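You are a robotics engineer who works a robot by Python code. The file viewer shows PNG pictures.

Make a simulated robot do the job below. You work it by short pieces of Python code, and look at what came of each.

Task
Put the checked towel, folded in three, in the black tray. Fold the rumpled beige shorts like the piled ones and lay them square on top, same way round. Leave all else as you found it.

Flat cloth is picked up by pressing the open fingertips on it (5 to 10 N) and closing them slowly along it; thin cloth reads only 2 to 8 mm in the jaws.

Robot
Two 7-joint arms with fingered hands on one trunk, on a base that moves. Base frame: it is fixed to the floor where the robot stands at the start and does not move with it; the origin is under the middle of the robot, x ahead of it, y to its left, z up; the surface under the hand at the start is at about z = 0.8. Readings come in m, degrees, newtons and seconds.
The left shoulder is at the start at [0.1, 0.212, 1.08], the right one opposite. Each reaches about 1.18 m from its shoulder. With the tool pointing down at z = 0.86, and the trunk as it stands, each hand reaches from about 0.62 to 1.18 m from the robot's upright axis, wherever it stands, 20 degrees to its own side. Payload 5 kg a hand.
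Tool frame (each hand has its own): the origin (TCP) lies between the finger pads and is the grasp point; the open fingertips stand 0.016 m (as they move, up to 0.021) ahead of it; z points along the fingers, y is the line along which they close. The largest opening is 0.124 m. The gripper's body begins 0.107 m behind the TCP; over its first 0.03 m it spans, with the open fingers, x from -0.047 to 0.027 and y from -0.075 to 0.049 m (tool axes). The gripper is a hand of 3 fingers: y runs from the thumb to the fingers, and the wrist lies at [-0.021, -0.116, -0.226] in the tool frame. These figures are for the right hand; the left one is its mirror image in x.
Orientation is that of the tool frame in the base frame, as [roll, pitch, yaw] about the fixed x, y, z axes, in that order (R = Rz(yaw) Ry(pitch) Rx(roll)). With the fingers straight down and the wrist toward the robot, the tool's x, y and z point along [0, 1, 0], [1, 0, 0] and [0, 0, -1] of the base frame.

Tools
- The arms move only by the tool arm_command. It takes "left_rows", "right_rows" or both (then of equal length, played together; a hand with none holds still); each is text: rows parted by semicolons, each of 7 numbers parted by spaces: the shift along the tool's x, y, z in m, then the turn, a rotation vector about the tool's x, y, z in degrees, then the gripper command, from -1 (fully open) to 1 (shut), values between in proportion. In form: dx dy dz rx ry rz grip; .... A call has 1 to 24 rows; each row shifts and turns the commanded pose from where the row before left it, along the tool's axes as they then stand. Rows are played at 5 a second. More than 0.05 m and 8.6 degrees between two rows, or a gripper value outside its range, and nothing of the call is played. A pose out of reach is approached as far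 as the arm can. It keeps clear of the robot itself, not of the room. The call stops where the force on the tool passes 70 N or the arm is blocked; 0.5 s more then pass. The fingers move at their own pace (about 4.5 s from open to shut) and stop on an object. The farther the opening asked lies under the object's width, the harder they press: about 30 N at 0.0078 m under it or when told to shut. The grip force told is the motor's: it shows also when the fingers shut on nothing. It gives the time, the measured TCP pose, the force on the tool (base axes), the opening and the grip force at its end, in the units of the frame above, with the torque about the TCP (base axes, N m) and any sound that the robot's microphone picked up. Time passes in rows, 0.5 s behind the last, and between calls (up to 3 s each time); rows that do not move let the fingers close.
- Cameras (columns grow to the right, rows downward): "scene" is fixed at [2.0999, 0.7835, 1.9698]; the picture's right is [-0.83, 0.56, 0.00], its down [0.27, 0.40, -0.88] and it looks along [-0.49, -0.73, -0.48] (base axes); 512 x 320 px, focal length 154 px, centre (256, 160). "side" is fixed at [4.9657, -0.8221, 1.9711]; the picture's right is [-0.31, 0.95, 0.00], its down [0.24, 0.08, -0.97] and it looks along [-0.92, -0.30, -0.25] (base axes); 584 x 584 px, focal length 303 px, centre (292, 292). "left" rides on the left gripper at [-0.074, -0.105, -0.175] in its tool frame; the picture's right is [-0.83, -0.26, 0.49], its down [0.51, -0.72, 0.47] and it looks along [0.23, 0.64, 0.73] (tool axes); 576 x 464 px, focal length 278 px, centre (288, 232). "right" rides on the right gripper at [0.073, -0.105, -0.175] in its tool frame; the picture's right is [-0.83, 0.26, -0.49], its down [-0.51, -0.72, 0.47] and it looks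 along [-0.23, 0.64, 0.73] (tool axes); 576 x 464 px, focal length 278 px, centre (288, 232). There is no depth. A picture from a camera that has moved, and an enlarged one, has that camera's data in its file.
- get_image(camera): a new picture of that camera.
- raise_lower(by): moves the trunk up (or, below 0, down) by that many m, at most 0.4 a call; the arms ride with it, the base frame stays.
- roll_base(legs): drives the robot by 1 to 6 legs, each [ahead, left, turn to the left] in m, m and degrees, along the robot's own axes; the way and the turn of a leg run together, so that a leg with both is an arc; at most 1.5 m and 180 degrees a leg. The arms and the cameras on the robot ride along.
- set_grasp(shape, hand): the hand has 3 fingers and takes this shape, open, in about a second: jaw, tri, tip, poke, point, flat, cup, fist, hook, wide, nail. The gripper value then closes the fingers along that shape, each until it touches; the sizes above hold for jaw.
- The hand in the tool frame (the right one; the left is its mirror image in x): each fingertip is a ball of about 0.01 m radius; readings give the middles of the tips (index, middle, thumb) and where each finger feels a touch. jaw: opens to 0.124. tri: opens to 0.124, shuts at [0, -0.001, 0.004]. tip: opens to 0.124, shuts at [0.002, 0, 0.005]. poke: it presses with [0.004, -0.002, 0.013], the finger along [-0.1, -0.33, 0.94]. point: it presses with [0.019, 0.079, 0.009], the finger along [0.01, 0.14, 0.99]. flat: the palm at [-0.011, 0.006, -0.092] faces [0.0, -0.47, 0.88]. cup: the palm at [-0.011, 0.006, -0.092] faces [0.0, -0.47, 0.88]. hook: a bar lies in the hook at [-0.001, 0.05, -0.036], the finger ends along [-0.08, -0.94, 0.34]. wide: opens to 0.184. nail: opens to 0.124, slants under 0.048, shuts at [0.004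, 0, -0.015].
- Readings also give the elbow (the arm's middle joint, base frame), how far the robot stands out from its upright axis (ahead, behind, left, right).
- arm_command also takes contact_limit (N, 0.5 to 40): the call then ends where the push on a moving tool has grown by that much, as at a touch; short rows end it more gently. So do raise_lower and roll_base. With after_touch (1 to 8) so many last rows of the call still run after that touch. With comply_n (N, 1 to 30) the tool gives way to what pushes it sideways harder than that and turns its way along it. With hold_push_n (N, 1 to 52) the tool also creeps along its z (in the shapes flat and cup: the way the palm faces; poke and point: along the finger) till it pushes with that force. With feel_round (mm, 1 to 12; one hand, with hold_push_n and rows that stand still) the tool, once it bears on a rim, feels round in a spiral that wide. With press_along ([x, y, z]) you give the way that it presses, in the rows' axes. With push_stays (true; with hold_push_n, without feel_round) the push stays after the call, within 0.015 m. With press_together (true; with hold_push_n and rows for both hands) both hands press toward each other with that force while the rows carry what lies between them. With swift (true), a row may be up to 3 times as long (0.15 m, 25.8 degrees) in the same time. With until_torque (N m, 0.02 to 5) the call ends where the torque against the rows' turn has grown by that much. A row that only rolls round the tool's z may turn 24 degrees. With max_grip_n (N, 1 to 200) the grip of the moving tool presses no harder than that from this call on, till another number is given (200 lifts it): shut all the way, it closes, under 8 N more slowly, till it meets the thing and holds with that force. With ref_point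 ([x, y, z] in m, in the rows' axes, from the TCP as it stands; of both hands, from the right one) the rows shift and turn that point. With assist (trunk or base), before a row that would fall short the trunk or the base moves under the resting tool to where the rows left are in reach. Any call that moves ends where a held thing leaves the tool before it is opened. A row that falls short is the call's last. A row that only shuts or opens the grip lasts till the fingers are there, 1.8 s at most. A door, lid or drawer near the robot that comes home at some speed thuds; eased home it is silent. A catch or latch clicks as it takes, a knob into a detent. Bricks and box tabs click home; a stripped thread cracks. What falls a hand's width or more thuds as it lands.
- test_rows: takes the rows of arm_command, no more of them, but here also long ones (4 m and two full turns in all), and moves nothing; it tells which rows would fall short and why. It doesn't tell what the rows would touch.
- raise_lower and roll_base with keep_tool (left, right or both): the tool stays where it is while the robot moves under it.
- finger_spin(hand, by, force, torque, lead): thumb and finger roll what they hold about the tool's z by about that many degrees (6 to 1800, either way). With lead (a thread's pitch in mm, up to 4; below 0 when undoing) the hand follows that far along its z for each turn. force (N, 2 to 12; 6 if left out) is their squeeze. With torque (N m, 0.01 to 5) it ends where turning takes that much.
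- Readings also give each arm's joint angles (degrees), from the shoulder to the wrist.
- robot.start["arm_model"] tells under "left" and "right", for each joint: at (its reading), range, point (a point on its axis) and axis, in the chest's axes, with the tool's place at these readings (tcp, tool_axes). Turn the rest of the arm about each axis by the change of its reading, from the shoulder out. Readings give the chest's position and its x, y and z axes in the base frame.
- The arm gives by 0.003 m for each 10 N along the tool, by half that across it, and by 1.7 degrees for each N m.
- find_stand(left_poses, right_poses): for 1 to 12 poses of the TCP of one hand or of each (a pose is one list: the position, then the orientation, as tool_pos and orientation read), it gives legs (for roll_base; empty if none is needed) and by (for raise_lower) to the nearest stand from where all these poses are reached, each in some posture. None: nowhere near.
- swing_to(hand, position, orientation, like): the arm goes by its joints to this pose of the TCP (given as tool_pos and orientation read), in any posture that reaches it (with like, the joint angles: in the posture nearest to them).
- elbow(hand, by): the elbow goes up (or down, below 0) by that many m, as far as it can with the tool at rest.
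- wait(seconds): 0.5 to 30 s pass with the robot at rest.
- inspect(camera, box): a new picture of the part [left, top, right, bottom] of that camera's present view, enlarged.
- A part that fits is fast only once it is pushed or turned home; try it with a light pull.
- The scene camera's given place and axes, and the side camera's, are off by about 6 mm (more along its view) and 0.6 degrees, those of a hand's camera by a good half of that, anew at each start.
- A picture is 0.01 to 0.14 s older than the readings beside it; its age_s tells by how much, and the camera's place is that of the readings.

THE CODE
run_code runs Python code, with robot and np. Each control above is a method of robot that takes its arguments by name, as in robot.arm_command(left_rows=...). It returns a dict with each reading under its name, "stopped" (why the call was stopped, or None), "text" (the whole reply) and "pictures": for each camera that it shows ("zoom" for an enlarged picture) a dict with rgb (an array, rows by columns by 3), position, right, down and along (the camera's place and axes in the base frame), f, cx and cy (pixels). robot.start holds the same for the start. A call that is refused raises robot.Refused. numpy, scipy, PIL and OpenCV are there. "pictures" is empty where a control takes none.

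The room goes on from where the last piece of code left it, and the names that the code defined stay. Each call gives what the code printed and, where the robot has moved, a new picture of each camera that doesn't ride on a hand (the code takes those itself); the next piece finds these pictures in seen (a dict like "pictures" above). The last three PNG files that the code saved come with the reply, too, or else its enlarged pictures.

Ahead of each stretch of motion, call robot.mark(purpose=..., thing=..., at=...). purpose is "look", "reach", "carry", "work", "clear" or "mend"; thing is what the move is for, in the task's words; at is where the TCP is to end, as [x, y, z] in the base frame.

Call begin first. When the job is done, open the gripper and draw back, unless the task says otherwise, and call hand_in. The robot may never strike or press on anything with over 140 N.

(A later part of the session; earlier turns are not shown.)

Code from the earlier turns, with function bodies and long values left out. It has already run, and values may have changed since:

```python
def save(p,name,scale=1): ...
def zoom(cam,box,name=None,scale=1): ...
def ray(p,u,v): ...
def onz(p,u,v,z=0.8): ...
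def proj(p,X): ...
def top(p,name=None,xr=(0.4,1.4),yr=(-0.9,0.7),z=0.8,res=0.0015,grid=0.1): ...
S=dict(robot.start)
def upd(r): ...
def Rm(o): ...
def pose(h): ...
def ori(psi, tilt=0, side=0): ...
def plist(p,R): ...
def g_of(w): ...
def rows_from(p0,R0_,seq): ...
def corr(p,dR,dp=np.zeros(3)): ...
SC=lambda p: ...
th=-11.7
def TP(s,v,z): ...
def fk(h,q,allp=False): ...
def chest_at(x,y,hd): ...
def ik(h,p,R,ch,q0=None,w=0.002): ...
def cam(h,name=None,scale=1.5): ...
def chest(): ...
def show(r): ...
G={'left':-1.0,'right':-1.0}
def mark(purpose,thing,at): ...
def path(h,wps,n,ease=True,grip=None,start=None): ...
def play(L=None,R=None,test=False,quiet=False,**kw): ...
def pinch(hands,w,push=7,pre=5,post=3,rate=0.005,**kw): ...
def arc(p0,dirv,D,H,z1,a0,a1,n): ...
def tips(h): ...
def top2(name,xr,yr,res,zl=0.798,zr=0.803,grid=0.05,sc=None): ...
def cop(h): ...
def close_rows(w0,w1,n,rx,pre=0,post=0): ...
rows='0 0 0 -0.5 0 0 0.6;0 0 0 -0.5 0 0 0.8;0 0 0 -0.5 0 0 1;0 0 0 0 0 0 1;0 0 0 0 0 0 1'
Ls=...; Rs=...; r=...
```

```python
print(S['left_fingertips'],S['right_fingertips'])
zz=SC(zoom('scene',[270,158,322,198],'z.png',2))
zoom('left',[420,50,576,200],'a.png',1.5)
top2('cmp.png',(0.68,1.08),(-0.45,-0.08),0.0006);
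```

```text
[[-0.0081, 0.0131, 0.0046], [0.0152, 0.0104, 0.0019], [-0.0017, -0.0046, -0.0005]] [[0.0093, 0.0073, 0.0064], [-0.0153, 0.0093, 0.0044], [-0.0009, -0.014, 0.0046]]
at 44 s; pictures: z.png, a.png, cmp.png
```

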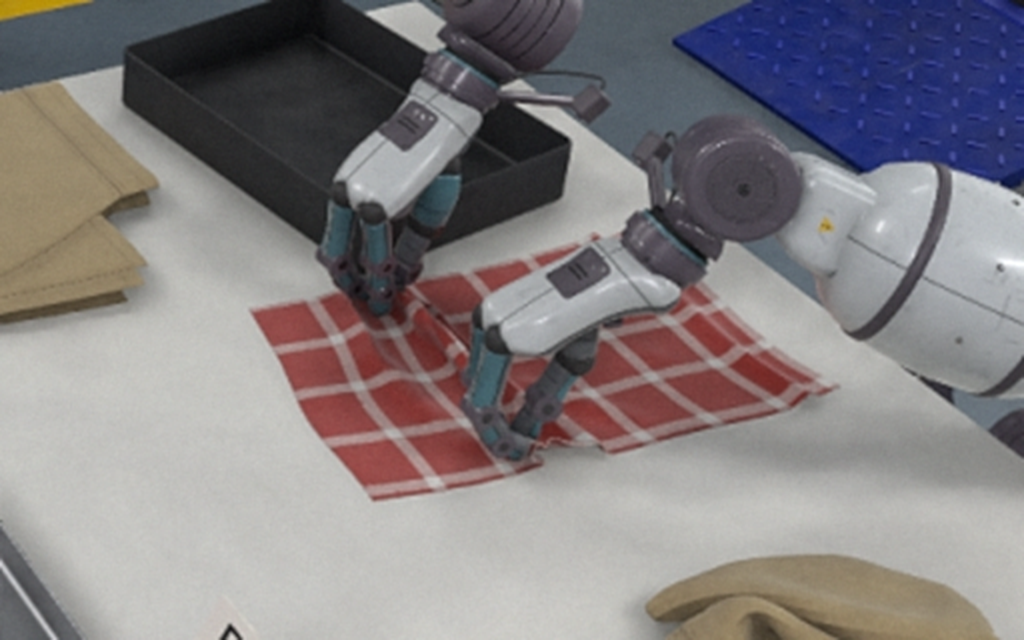

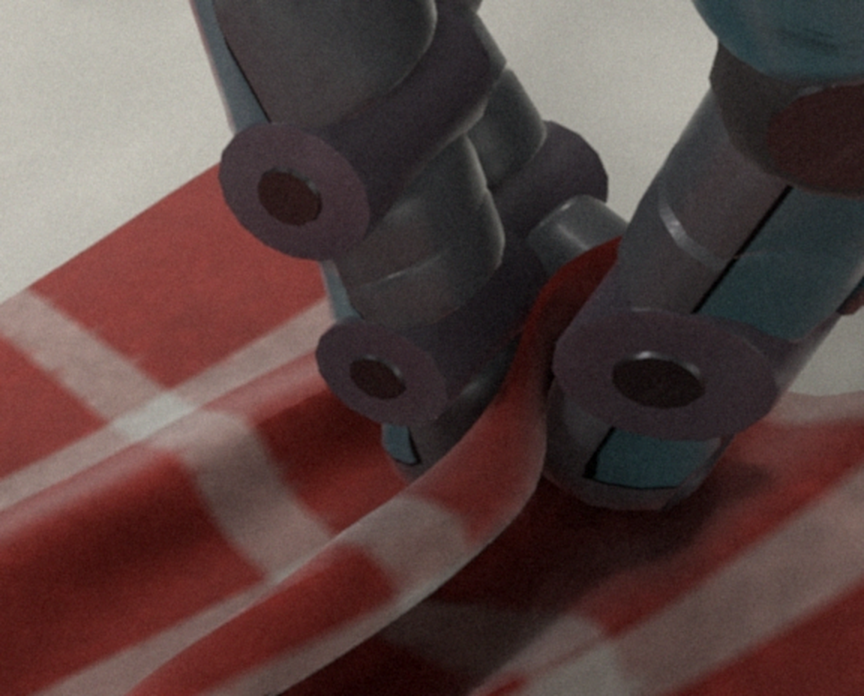

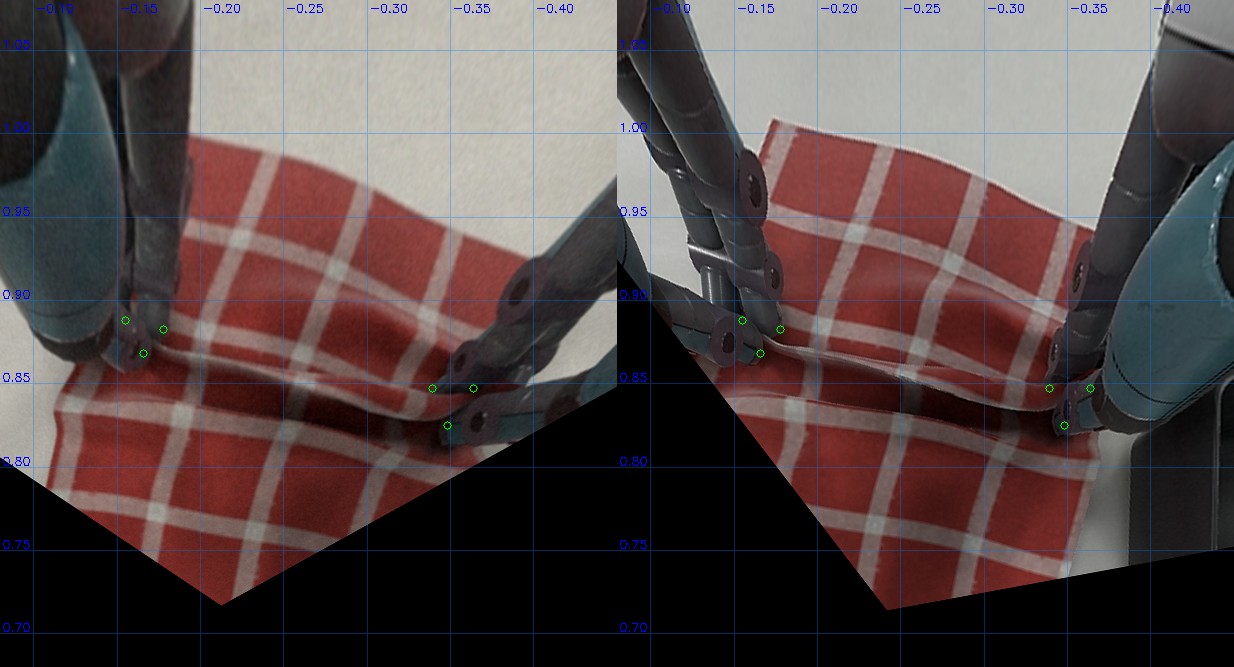

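```python
mark('carry','checked towel',[0.785,-0.653,1.15])
Ls=path('left',[(pose('left')[0]+[-0.005,0,0.05],ori(th-8,2))],7)
Rs=path('right',[(pose('right')[0]+[-0.005,0,0.047],ori(th+8,2))],7)
r=play(Ls,Rs)
print(S['left_fingertips'],S['right_fingertips'])
cam('left','l.png'); cam('right','r.png');
```

```text
t 45.6 stopped: None
left [ 0.869 -0.166  0.857] [178.2, 0.1, 70.8] F [-0.1, -0.5, -0.1] open 0.002 gf 30.1 q [99.0, 41.4, -50.3, 96.2, 49.5, -78.9, 32.6] el [0.488, 0.211, 0.928]
right [ 0.835 -0.349  0.863] [177.9, 0.1, 86.4] F [-0.1, 0.7, -0.3] open 0.0 gf 30.1 q [122.5, 27.4, -84.2, 92.2, 52.7, -74.0, 61.8] el [0.4241, -0.7001, 1.054]
  | left joints allow a turn about the tool's z of: [180.0, -150.0]
  | right joints allow a turn about the tool's z of: [150.0, -150.0]
[[-0.0112, 0.0074, 0.003], [0.0149, 0.0077, 0.0029], [-0.0025, -0.0025, 0.001]] [[0.0081, 0.0039, 0.0052], [-0.0146, 0.0025, 0.0028], [-0.0001, -0.0121, 0.0049]]
at 46 s; pictures: scene, side, l.png, r.png
```

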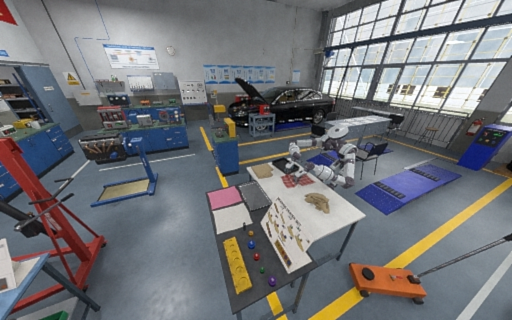

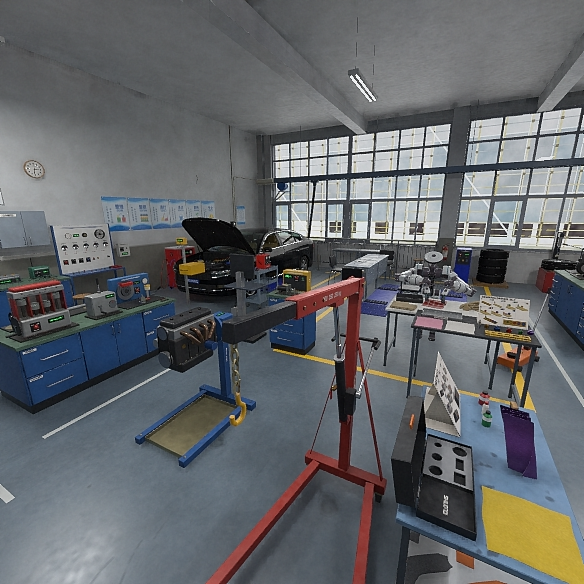

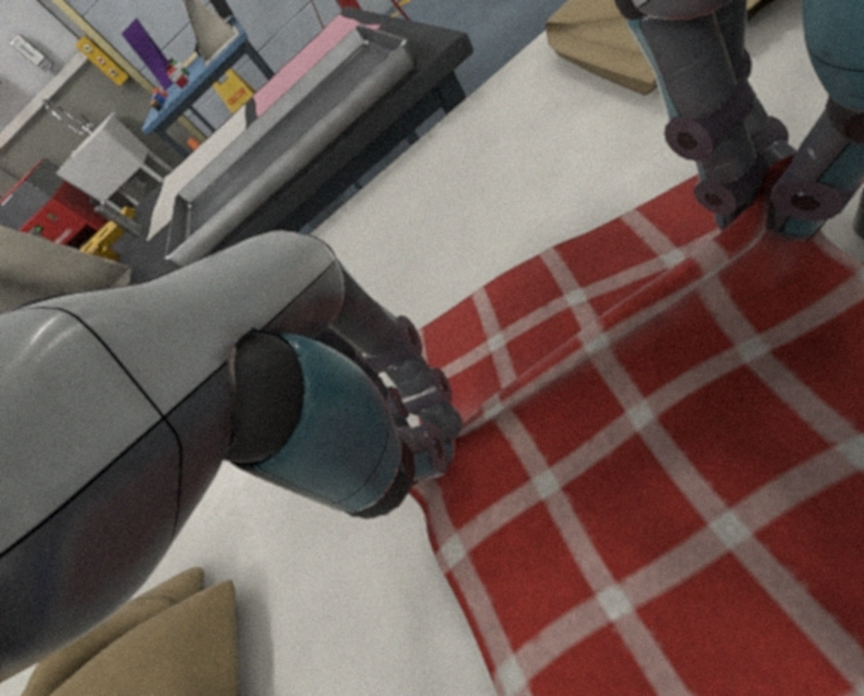

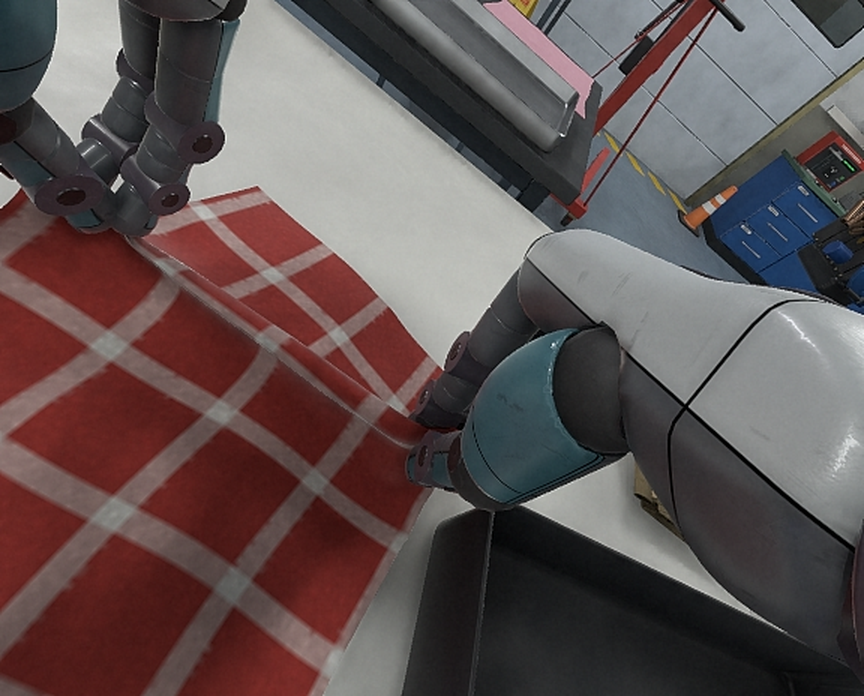

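```python
def pair(c,hd,half,tilt=0,toe=8,dz=0.005):
    v=np.array([-np.sin(np.radians(hd)),np.cos(np.radians(hd)),0]); c=np.array(c,float)
    return (c+v*half-[0,0,dz/2],ori(hd-toe,tilt)),(c-v*half+[0,0,dz/2],ori(hd+toe,tilt))
def play2(wps,n,grip=None,**kw):
    Ls=path('left',[w[0] for w in wps],n,grip=grip); Rs=path('right',[w[1] for w in wps],n,grip=grip)
    t=play(Ls,Rs,test=True)
    if 'short' in t: return None
    return play(Ls,Rs,**kw)
d=pose('left')[0]-pose('right')[0]; half=np.linalg.norm(d[:2])/2; print(half,np.degrees(np.arctan2(-d[0],d[1])))
r=play2([pair([0.82,-0.255,1.0],-10.5,half,1),pair([0.79,-0.27,1.19],-8,half,0)],20)
cam('left','l.png'); zoom('side',[395,235,485,325],'s.png',1.5); zoom('scene',[262,135,342,195],'z.png',2);
```

```text
0.09340665126210232 -10.642263849318526
every row is in reach
t 52.2 stopped: None
left [ 0.803 -0.178  1.188] [-179.8, -0.3, 73.8] F [-0.4, -0.3, -0.1] open 0.0007 gf 29.9 q [129.7, 36.4, -51.3, 91.1, 65.6, -103.7, 37.2] el [0.5362, 0.1671, 1.1249]
right [ 0.776 -0.362  1.192] [179.9, 0.1, 89.9] F [0.3, 0.8, -0.3] open 0.0 gf 30.1 q [143.2, 26.1, -72.1, 85.9, 74.7, -92.2, 48.1] el [0.409, -0.6881, 1.219]
  | left joints allow a turn about the tool's z of: [110.0, -100.0]
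  | right joints allow a turn about the tool's z of: [100.0, -120.0]
at 54 s; pictures: scene, side, l.png, s.png, z.png
```

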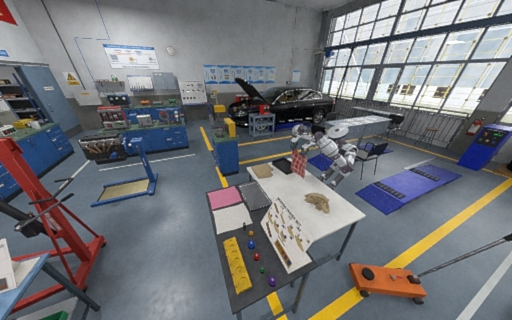

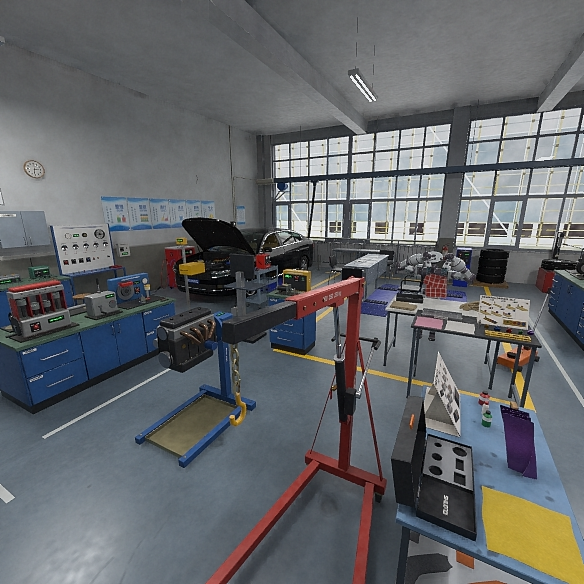

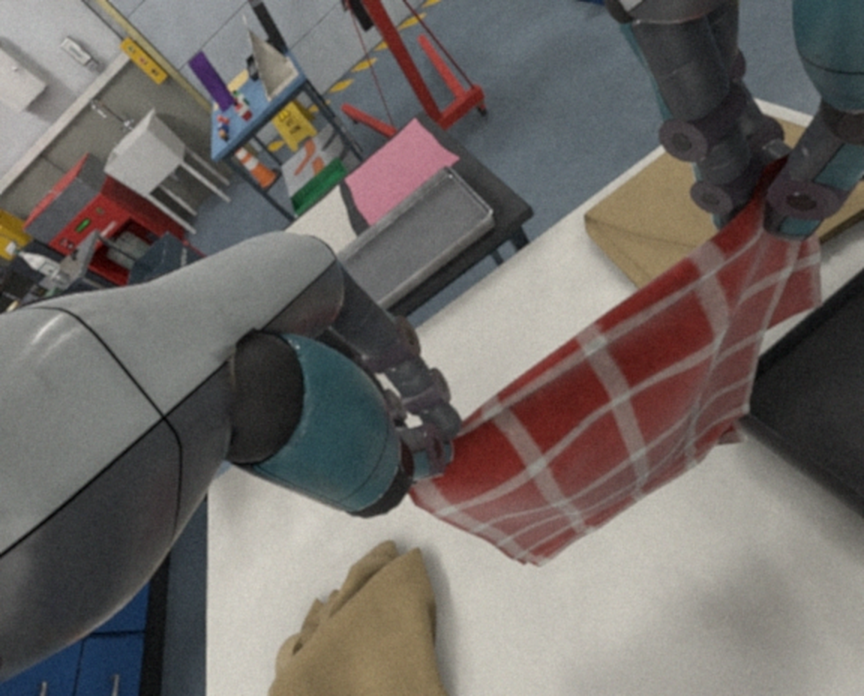

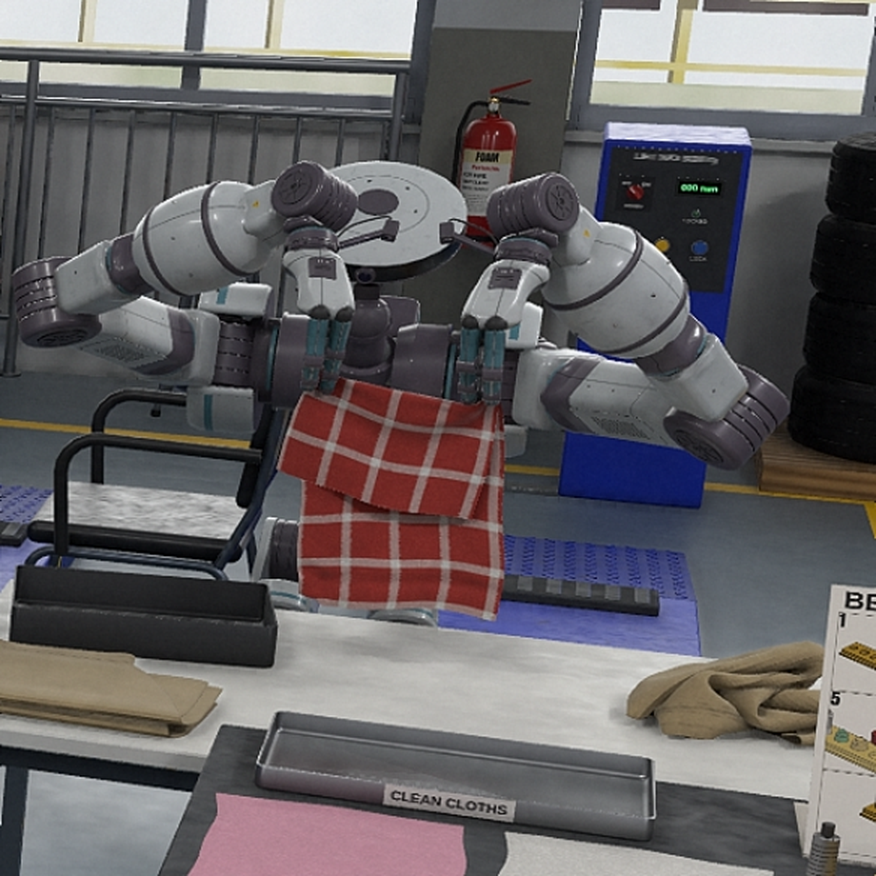

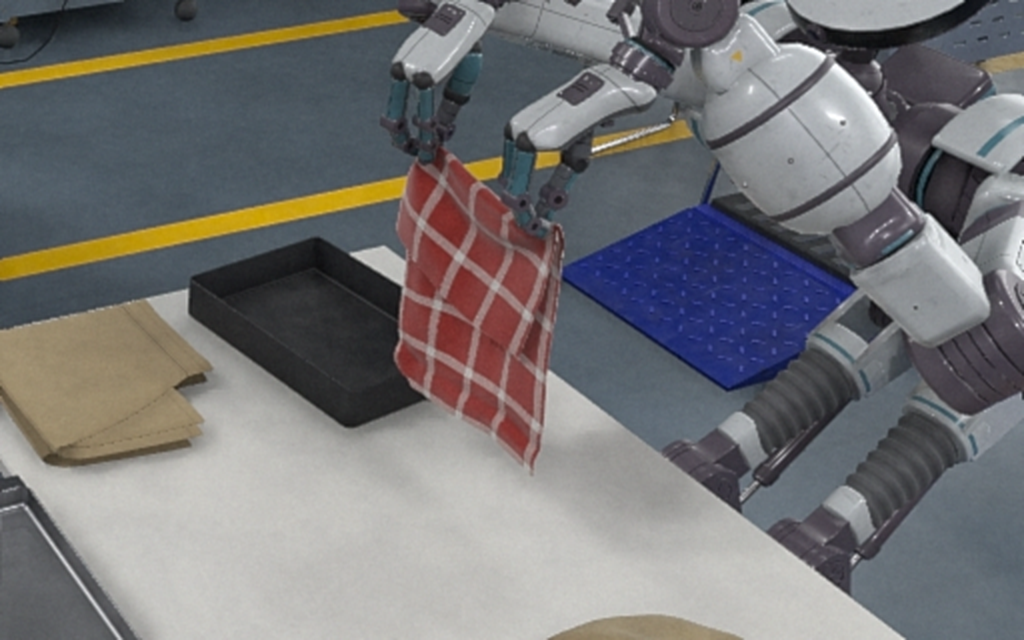

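```python
mark('carry','checked towel',[0.775,-0.64,1.135])
r=play2([pair([0.782,-0.44,1.195],-4,half,0),pair([0.778,-0.535,1.18],-2,half,0),pair([0.777,-0.548,1.135],-1.7,half,0)],18)
Lh=cam('left','l.png'); zh1=SC(zoom('scene',[255,135,319,183],'z.png',2)); Rh=cam('right','r.png')
```

```text
every row is in reach
t 57.6 stopped: None
left [ 0.78  -0.456  1.133] [179.8, 0.3, 80.1] F [-0.2, -1.0, -0.2] open 0.0007 gf 30.1 q [135.3, 13.2, -67.7, 80.8, 60.2, -98.9, 60.1] el [0.569, -0.0259, 1.167]
right [ 0.775 -0.642  1.137] [179.9, -0.1, 96.1] F [0.2, 1.0, -0.1] open 0.0 gf 29.9 q [135.6, 47.7, -68.7, 83.1, 80.6, -83.5, 18.8] el [0.3009, -0.8231, 1.1488]
  | left joints allow a turn about the tool's z of: [130.0, -90.0]
  | right joints allow a turn about the tool's z of: [90.0, -90.0]
at 59 s; pictures: scene, side, l.png, z.png, r.png
```

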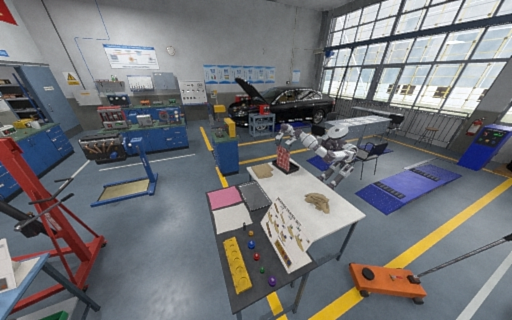

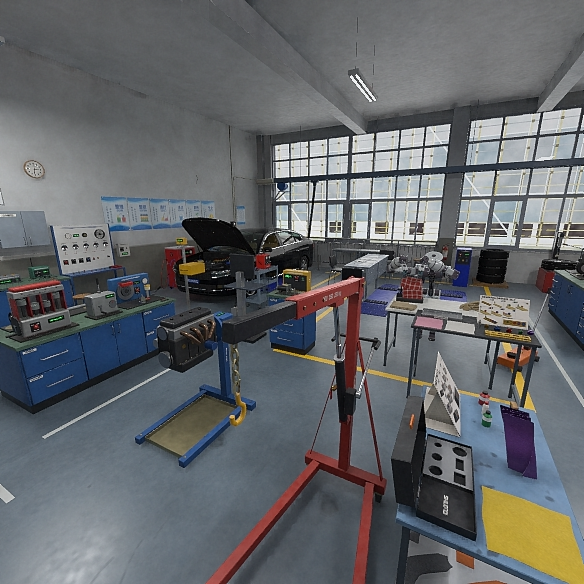

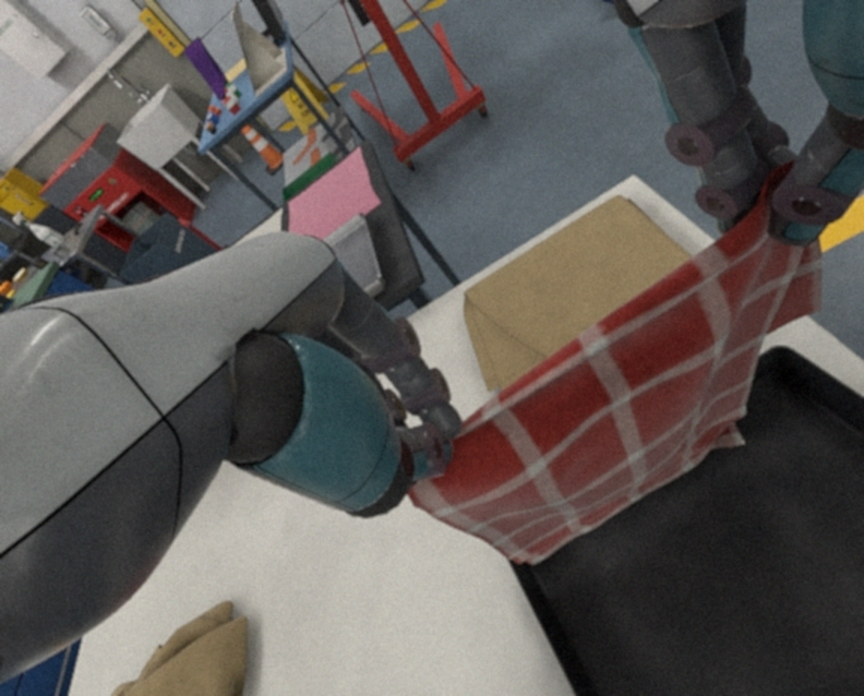

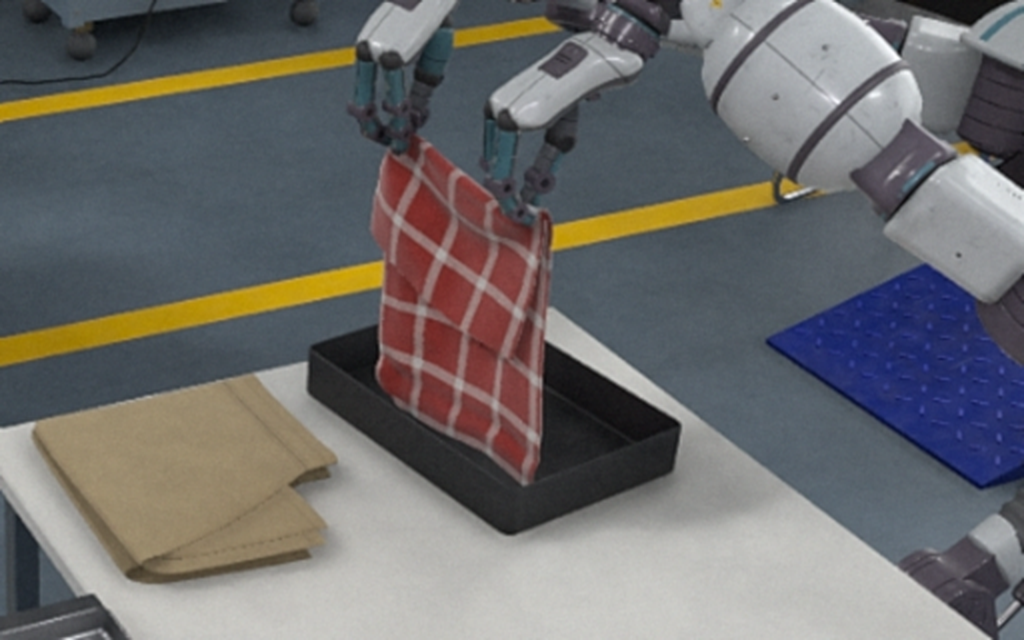

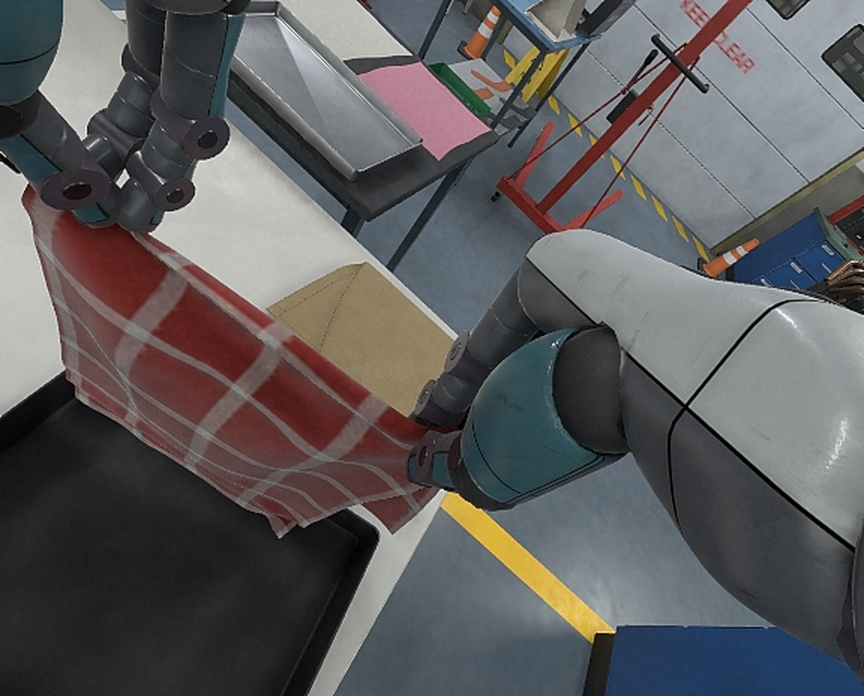

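```python
def tri(*obs):
    A=np.zeros((3,3));b=np.zeros(3);rs=[]
    for p,u,v in obs:
        o,d=ray(p,u,v);M=np.eye(3)-np.outer(d,d);A+=M;b+=M@o;rs.append((o,M))
    X=np.linalg.solve(A,b); return X,max(np.linalg.norm(M@(X-o)) for o,M in rs)
print(tri((Lh,745/1.5,443/1.5),(Rh,280/1.5,537/1.5)))
print(tri((Lh,535/1.5,565/1.5),(Rh,75/1.5,397/1.5)))
print(tri((Lh,535/1.5,565/1.5),(Rh,75/1.5,397/1.5),(zh1,528/2,484/2)))
print('F right corner',tri((Lh,820/1.5,308/1.5),(Rh,393/1.5,533/1.5)))
za=zoom('right',[30,220,260,380],'a.png',1.8); zb=zoom('left',[330,240,520,390],'b.png',1.8); zoom('scene',[274,155,296,174],'z.png',2);
```

```text
(array([ 0.755, -0.633,  0.85 ]), np.float64(0.003751354951719528))
(array([ 0.769, -0.407,  0.853]), np.float64(0.002130821468759493))
(array([ 0.772, -0.405,  0.844]), np.float64(0.003148580358210408))
F right corner (array([ 0.761, -0.683,  1.011]), np.float64(0.0032105643932884946))
at 59 s; pictures: a.png, b.png, z.png
```

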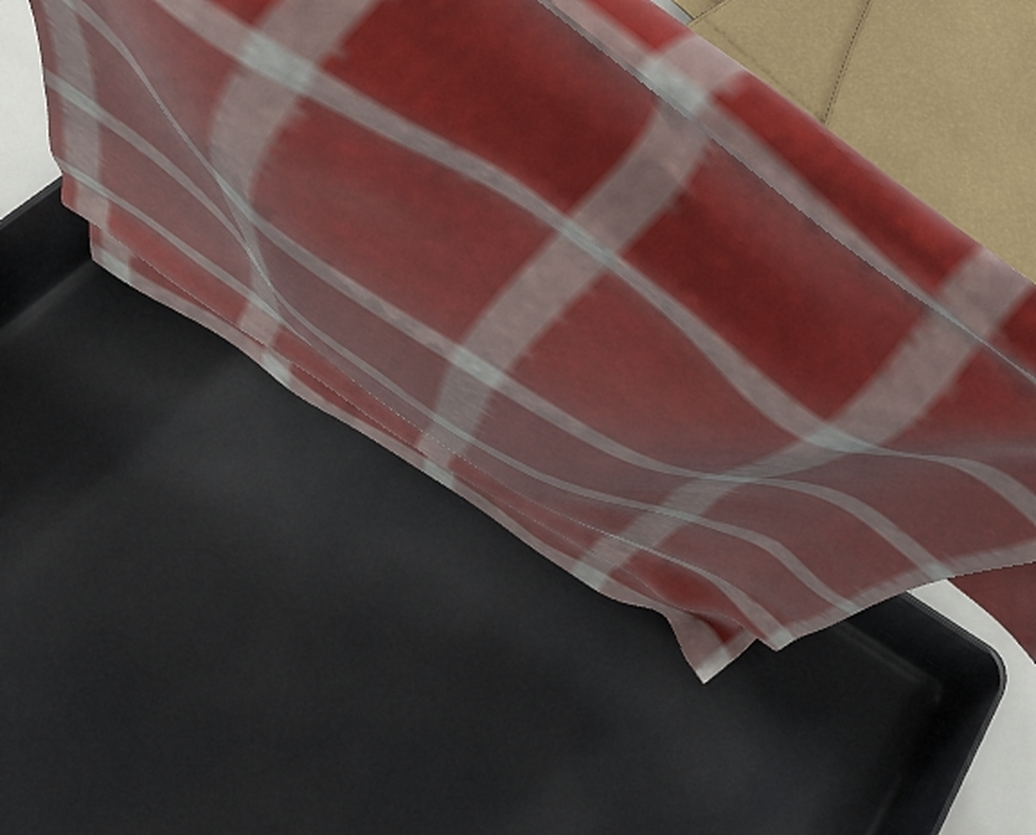

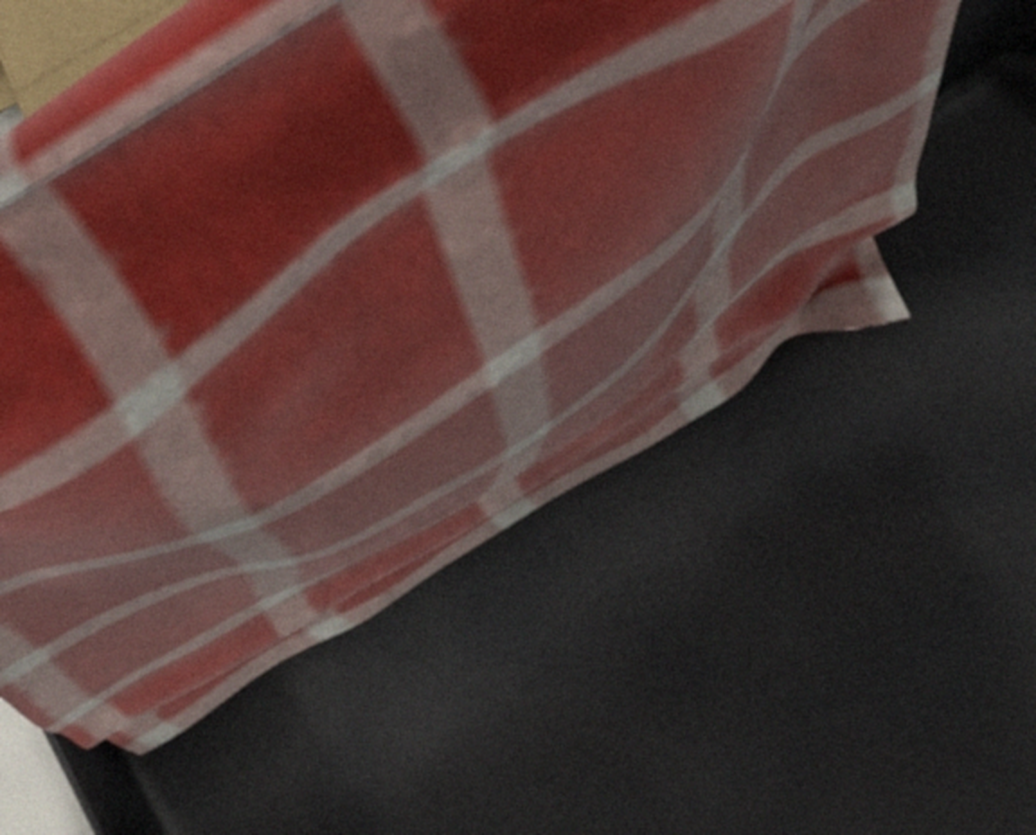

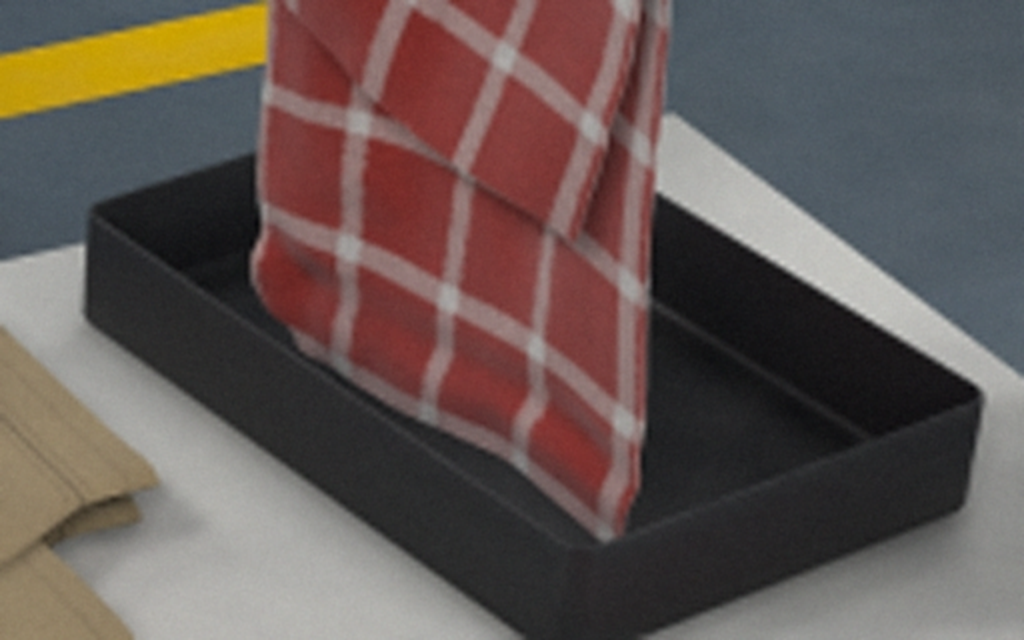

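```python
mark('work','checked towel',[0.6,-0.66,0.965])
r=play2([pair([0.786,-0.566,1.105],-1.7,half,0),pair([0.775,-0.568,1.093],-1.7,half,0),pair([0.735,-0.568,1.080],-1.7,half,0),pair([0.66,-0.567,1.02],-1.7,half,0),pair([0.603,-0.566,0.972],-1.7,half,0)],22)
Lh=cam('left','l.png'); zh1=SC(zoom('scene',[268,148,308,178],'z.png',2)); Rh=cam('right','r.png')
```

```text
every row is in reach
t 63.6 stopped: None
left [ 0.605 -0.473  0.97 ] [-179.8, 0.0, 80.5] F [-0.1, -0.6, -0.1] open 0.0007 gf 29.7 q [130.3, 16.2, -79.5, 110.4, 60.2, -101.0, 88.8] el [0.575, -0.0039, 1.1189]
right [ 0.6   -0.66   0.974] [179.9, 0.0, 96.5] F [-0.1, 0.9, -0.2] open 0.0 gf 29.5 q [121.9, 72.7, -69.3, 117.0, 78.9, -72.3, 28.7] el [0.1181, -0.908, 1.08]
  | left joints allow a turn about the tool's z of: [240.0, -120.0]
  | right joints allow a turn about the tool's z of: [150.0, -190.0]
at 64 s; pictures: scene, side, l.png, z.png, r.png
```

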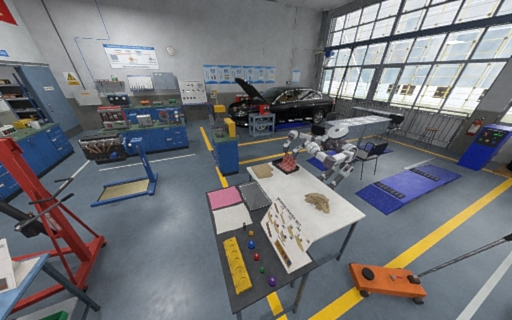

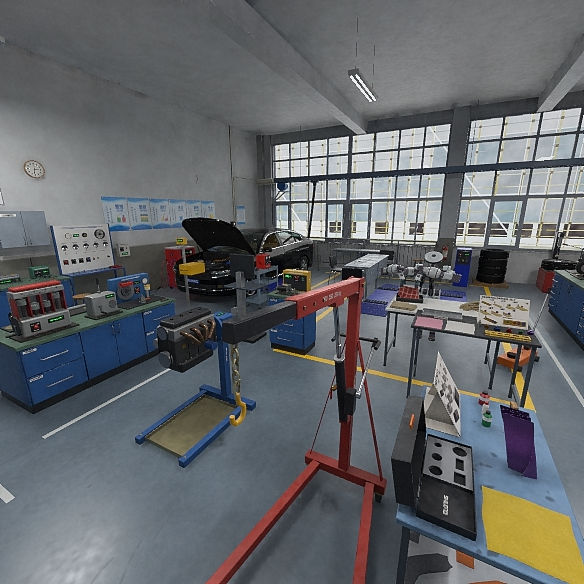

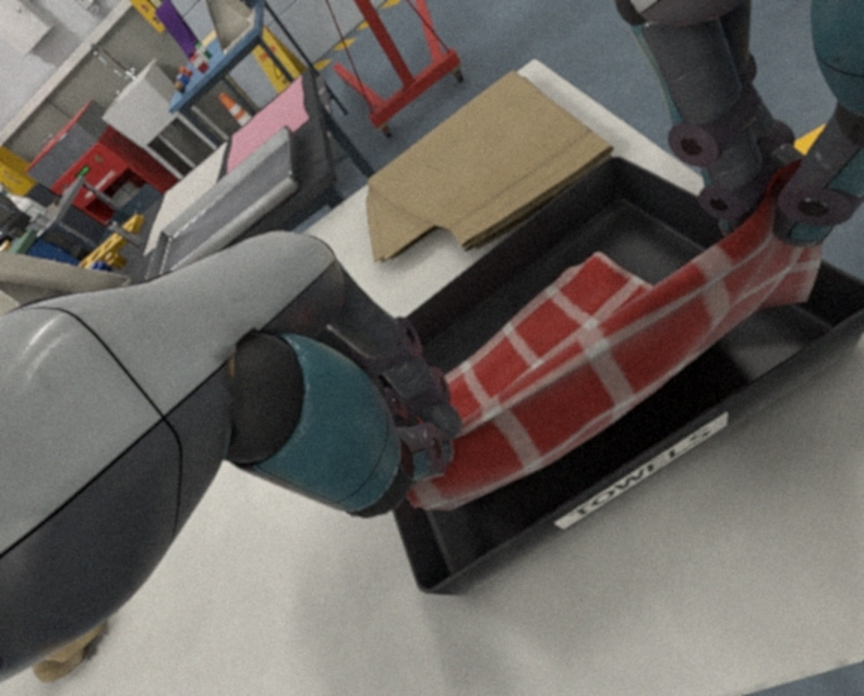

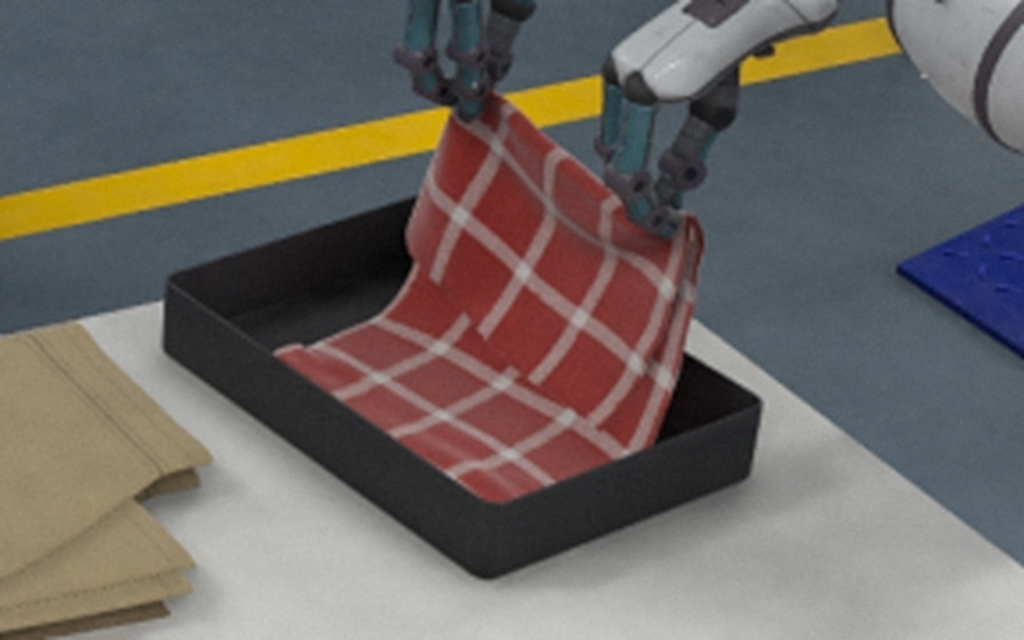

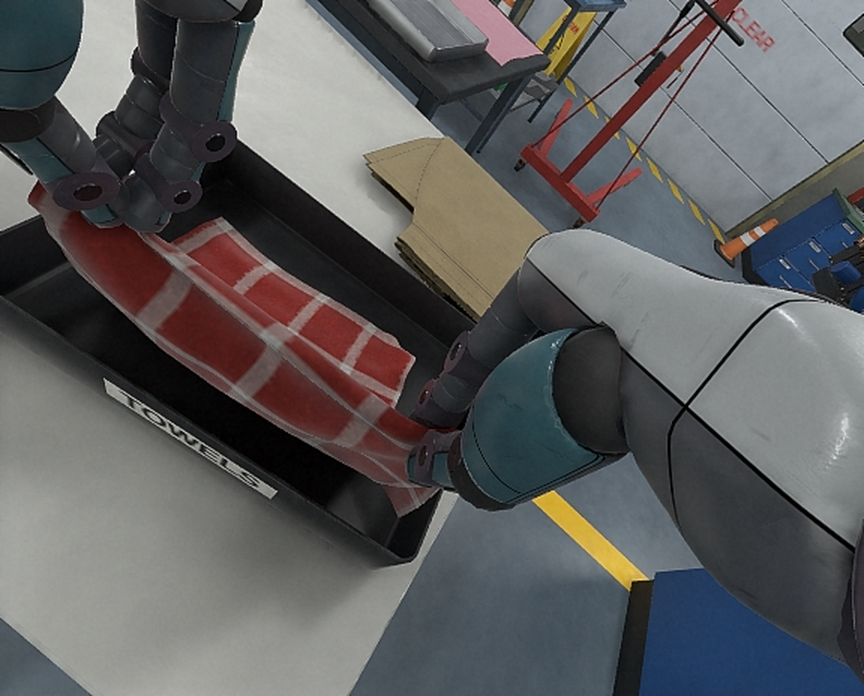

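```python
top2('cmp.png',(0.55,0.87),(-0.76,-0.36),0.0006,zl=0.803,zr=0.808)
za=zoom('right',[100,120,300,290],'a.png',1.8)
print(tri((Lh,599/1.5,252/1.5),(Rh,414/1.5,358/1.5)), onz(Rh,220/1.5,217/1.5,0.81))
print('F right corner',tri((Lh,808/1.5,300/1.5),(Rh,398/1.5,516/1.5)))
pile_views=[Lh,Rh]
```

```text
(array([ 0.743, -0.653,  0.834]), np.float64(0.004330941429436893)) [ 0.769 -0.422  0.81 ]
F right corner (array([ 0.595, -0.696,  0.855]), np.float64(0.005469416250503117))
at 64 s; pictures: cmp.png, a.png
```

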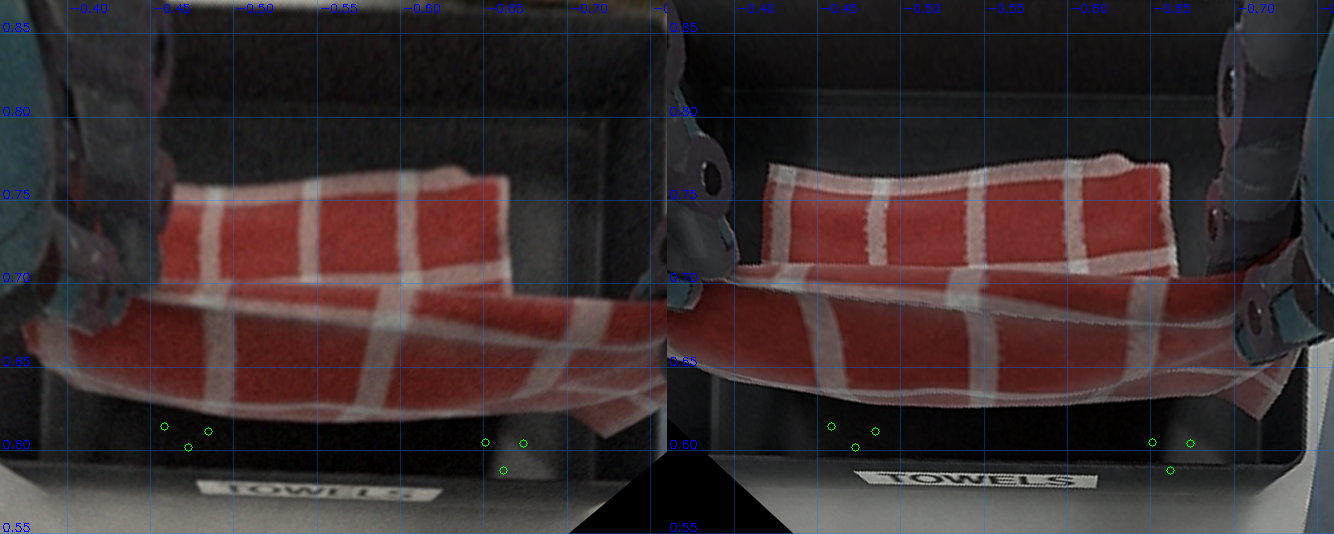

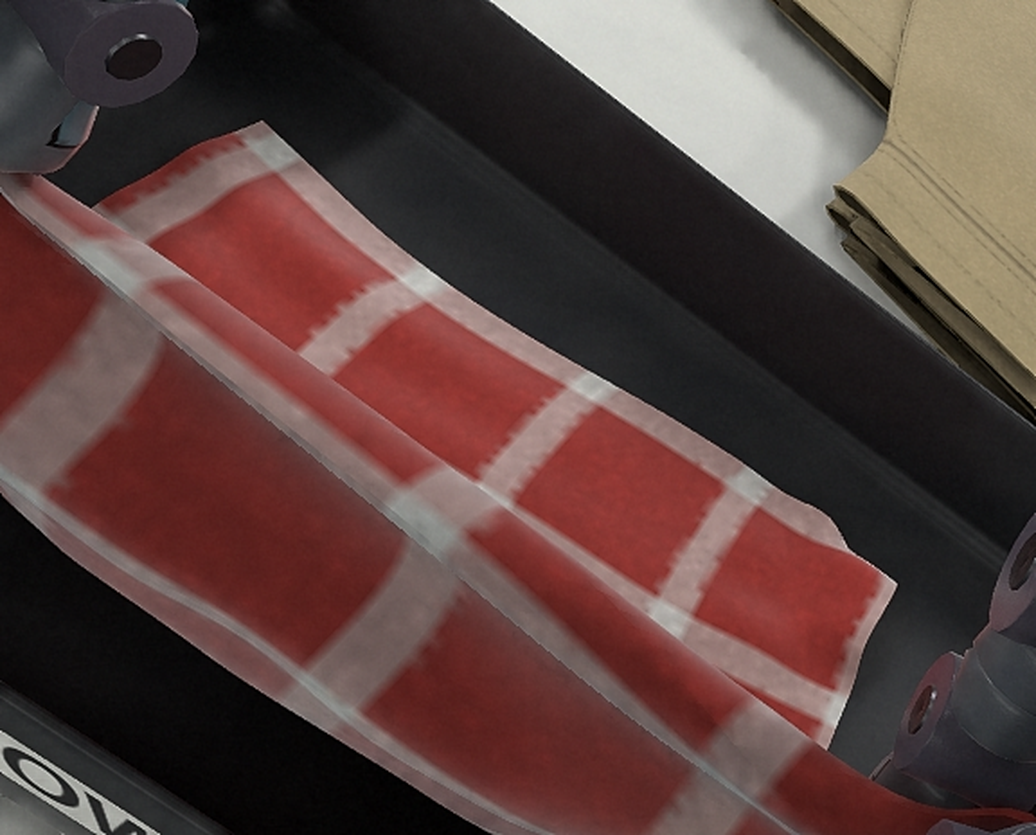

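```python
mark('work','checked towel',[0.757,-0.65,0.845])
r=play2([pair([0.588,-0.566,0.974],-1.7,half,0),pair([0.607,-0.565,0.967],-1.7,half,0),pair([0.65,-0.563,0.946],-1.5,half,0),pair([0.70,-0.56,0.911],-1,half,0),pair([0.742,-0.557,0.870],-0.5,half,0),pair([0.759,-0.556,0.843],0,half,0)],24)
Lh=cam('left','l.png'); zh1=SC(zoom('scene',[268,148,308,178],'z.png',2)); Rh=cam('right','r.png')
```

```text
every row is in reach
t 69.4 stopped: None
left [ 0.759 -0.462  0.84 ] [-179.8, 0.1, 81.9] F [-0.1, -0.9, 0.1] open 0.0007 gf 30.0 q [121.9, 18.2, -85.8, 93.5, 50.0, -84.6, 77.7] el [0.574, 0.0119, 1.0451]
right [ 0.759 -0.649  0.845] [-179.8, -0.1, 98.0] F [0.0, 0.7, 0.0] open 0.0 gf 30.1 q [114.5, 56.4, -74.5, 95.6, 70.5, -61.6, 22.9] el [0.2431, -0.862, 1.0281]
  | left joints allow a turn about the tool's z of: [210.0, -120.0]
  | right joints allow a turn about the tool's z of: [160.0, -170.0]
at 70 s; pictures: scene, side, l.png, z.png, r.png
```

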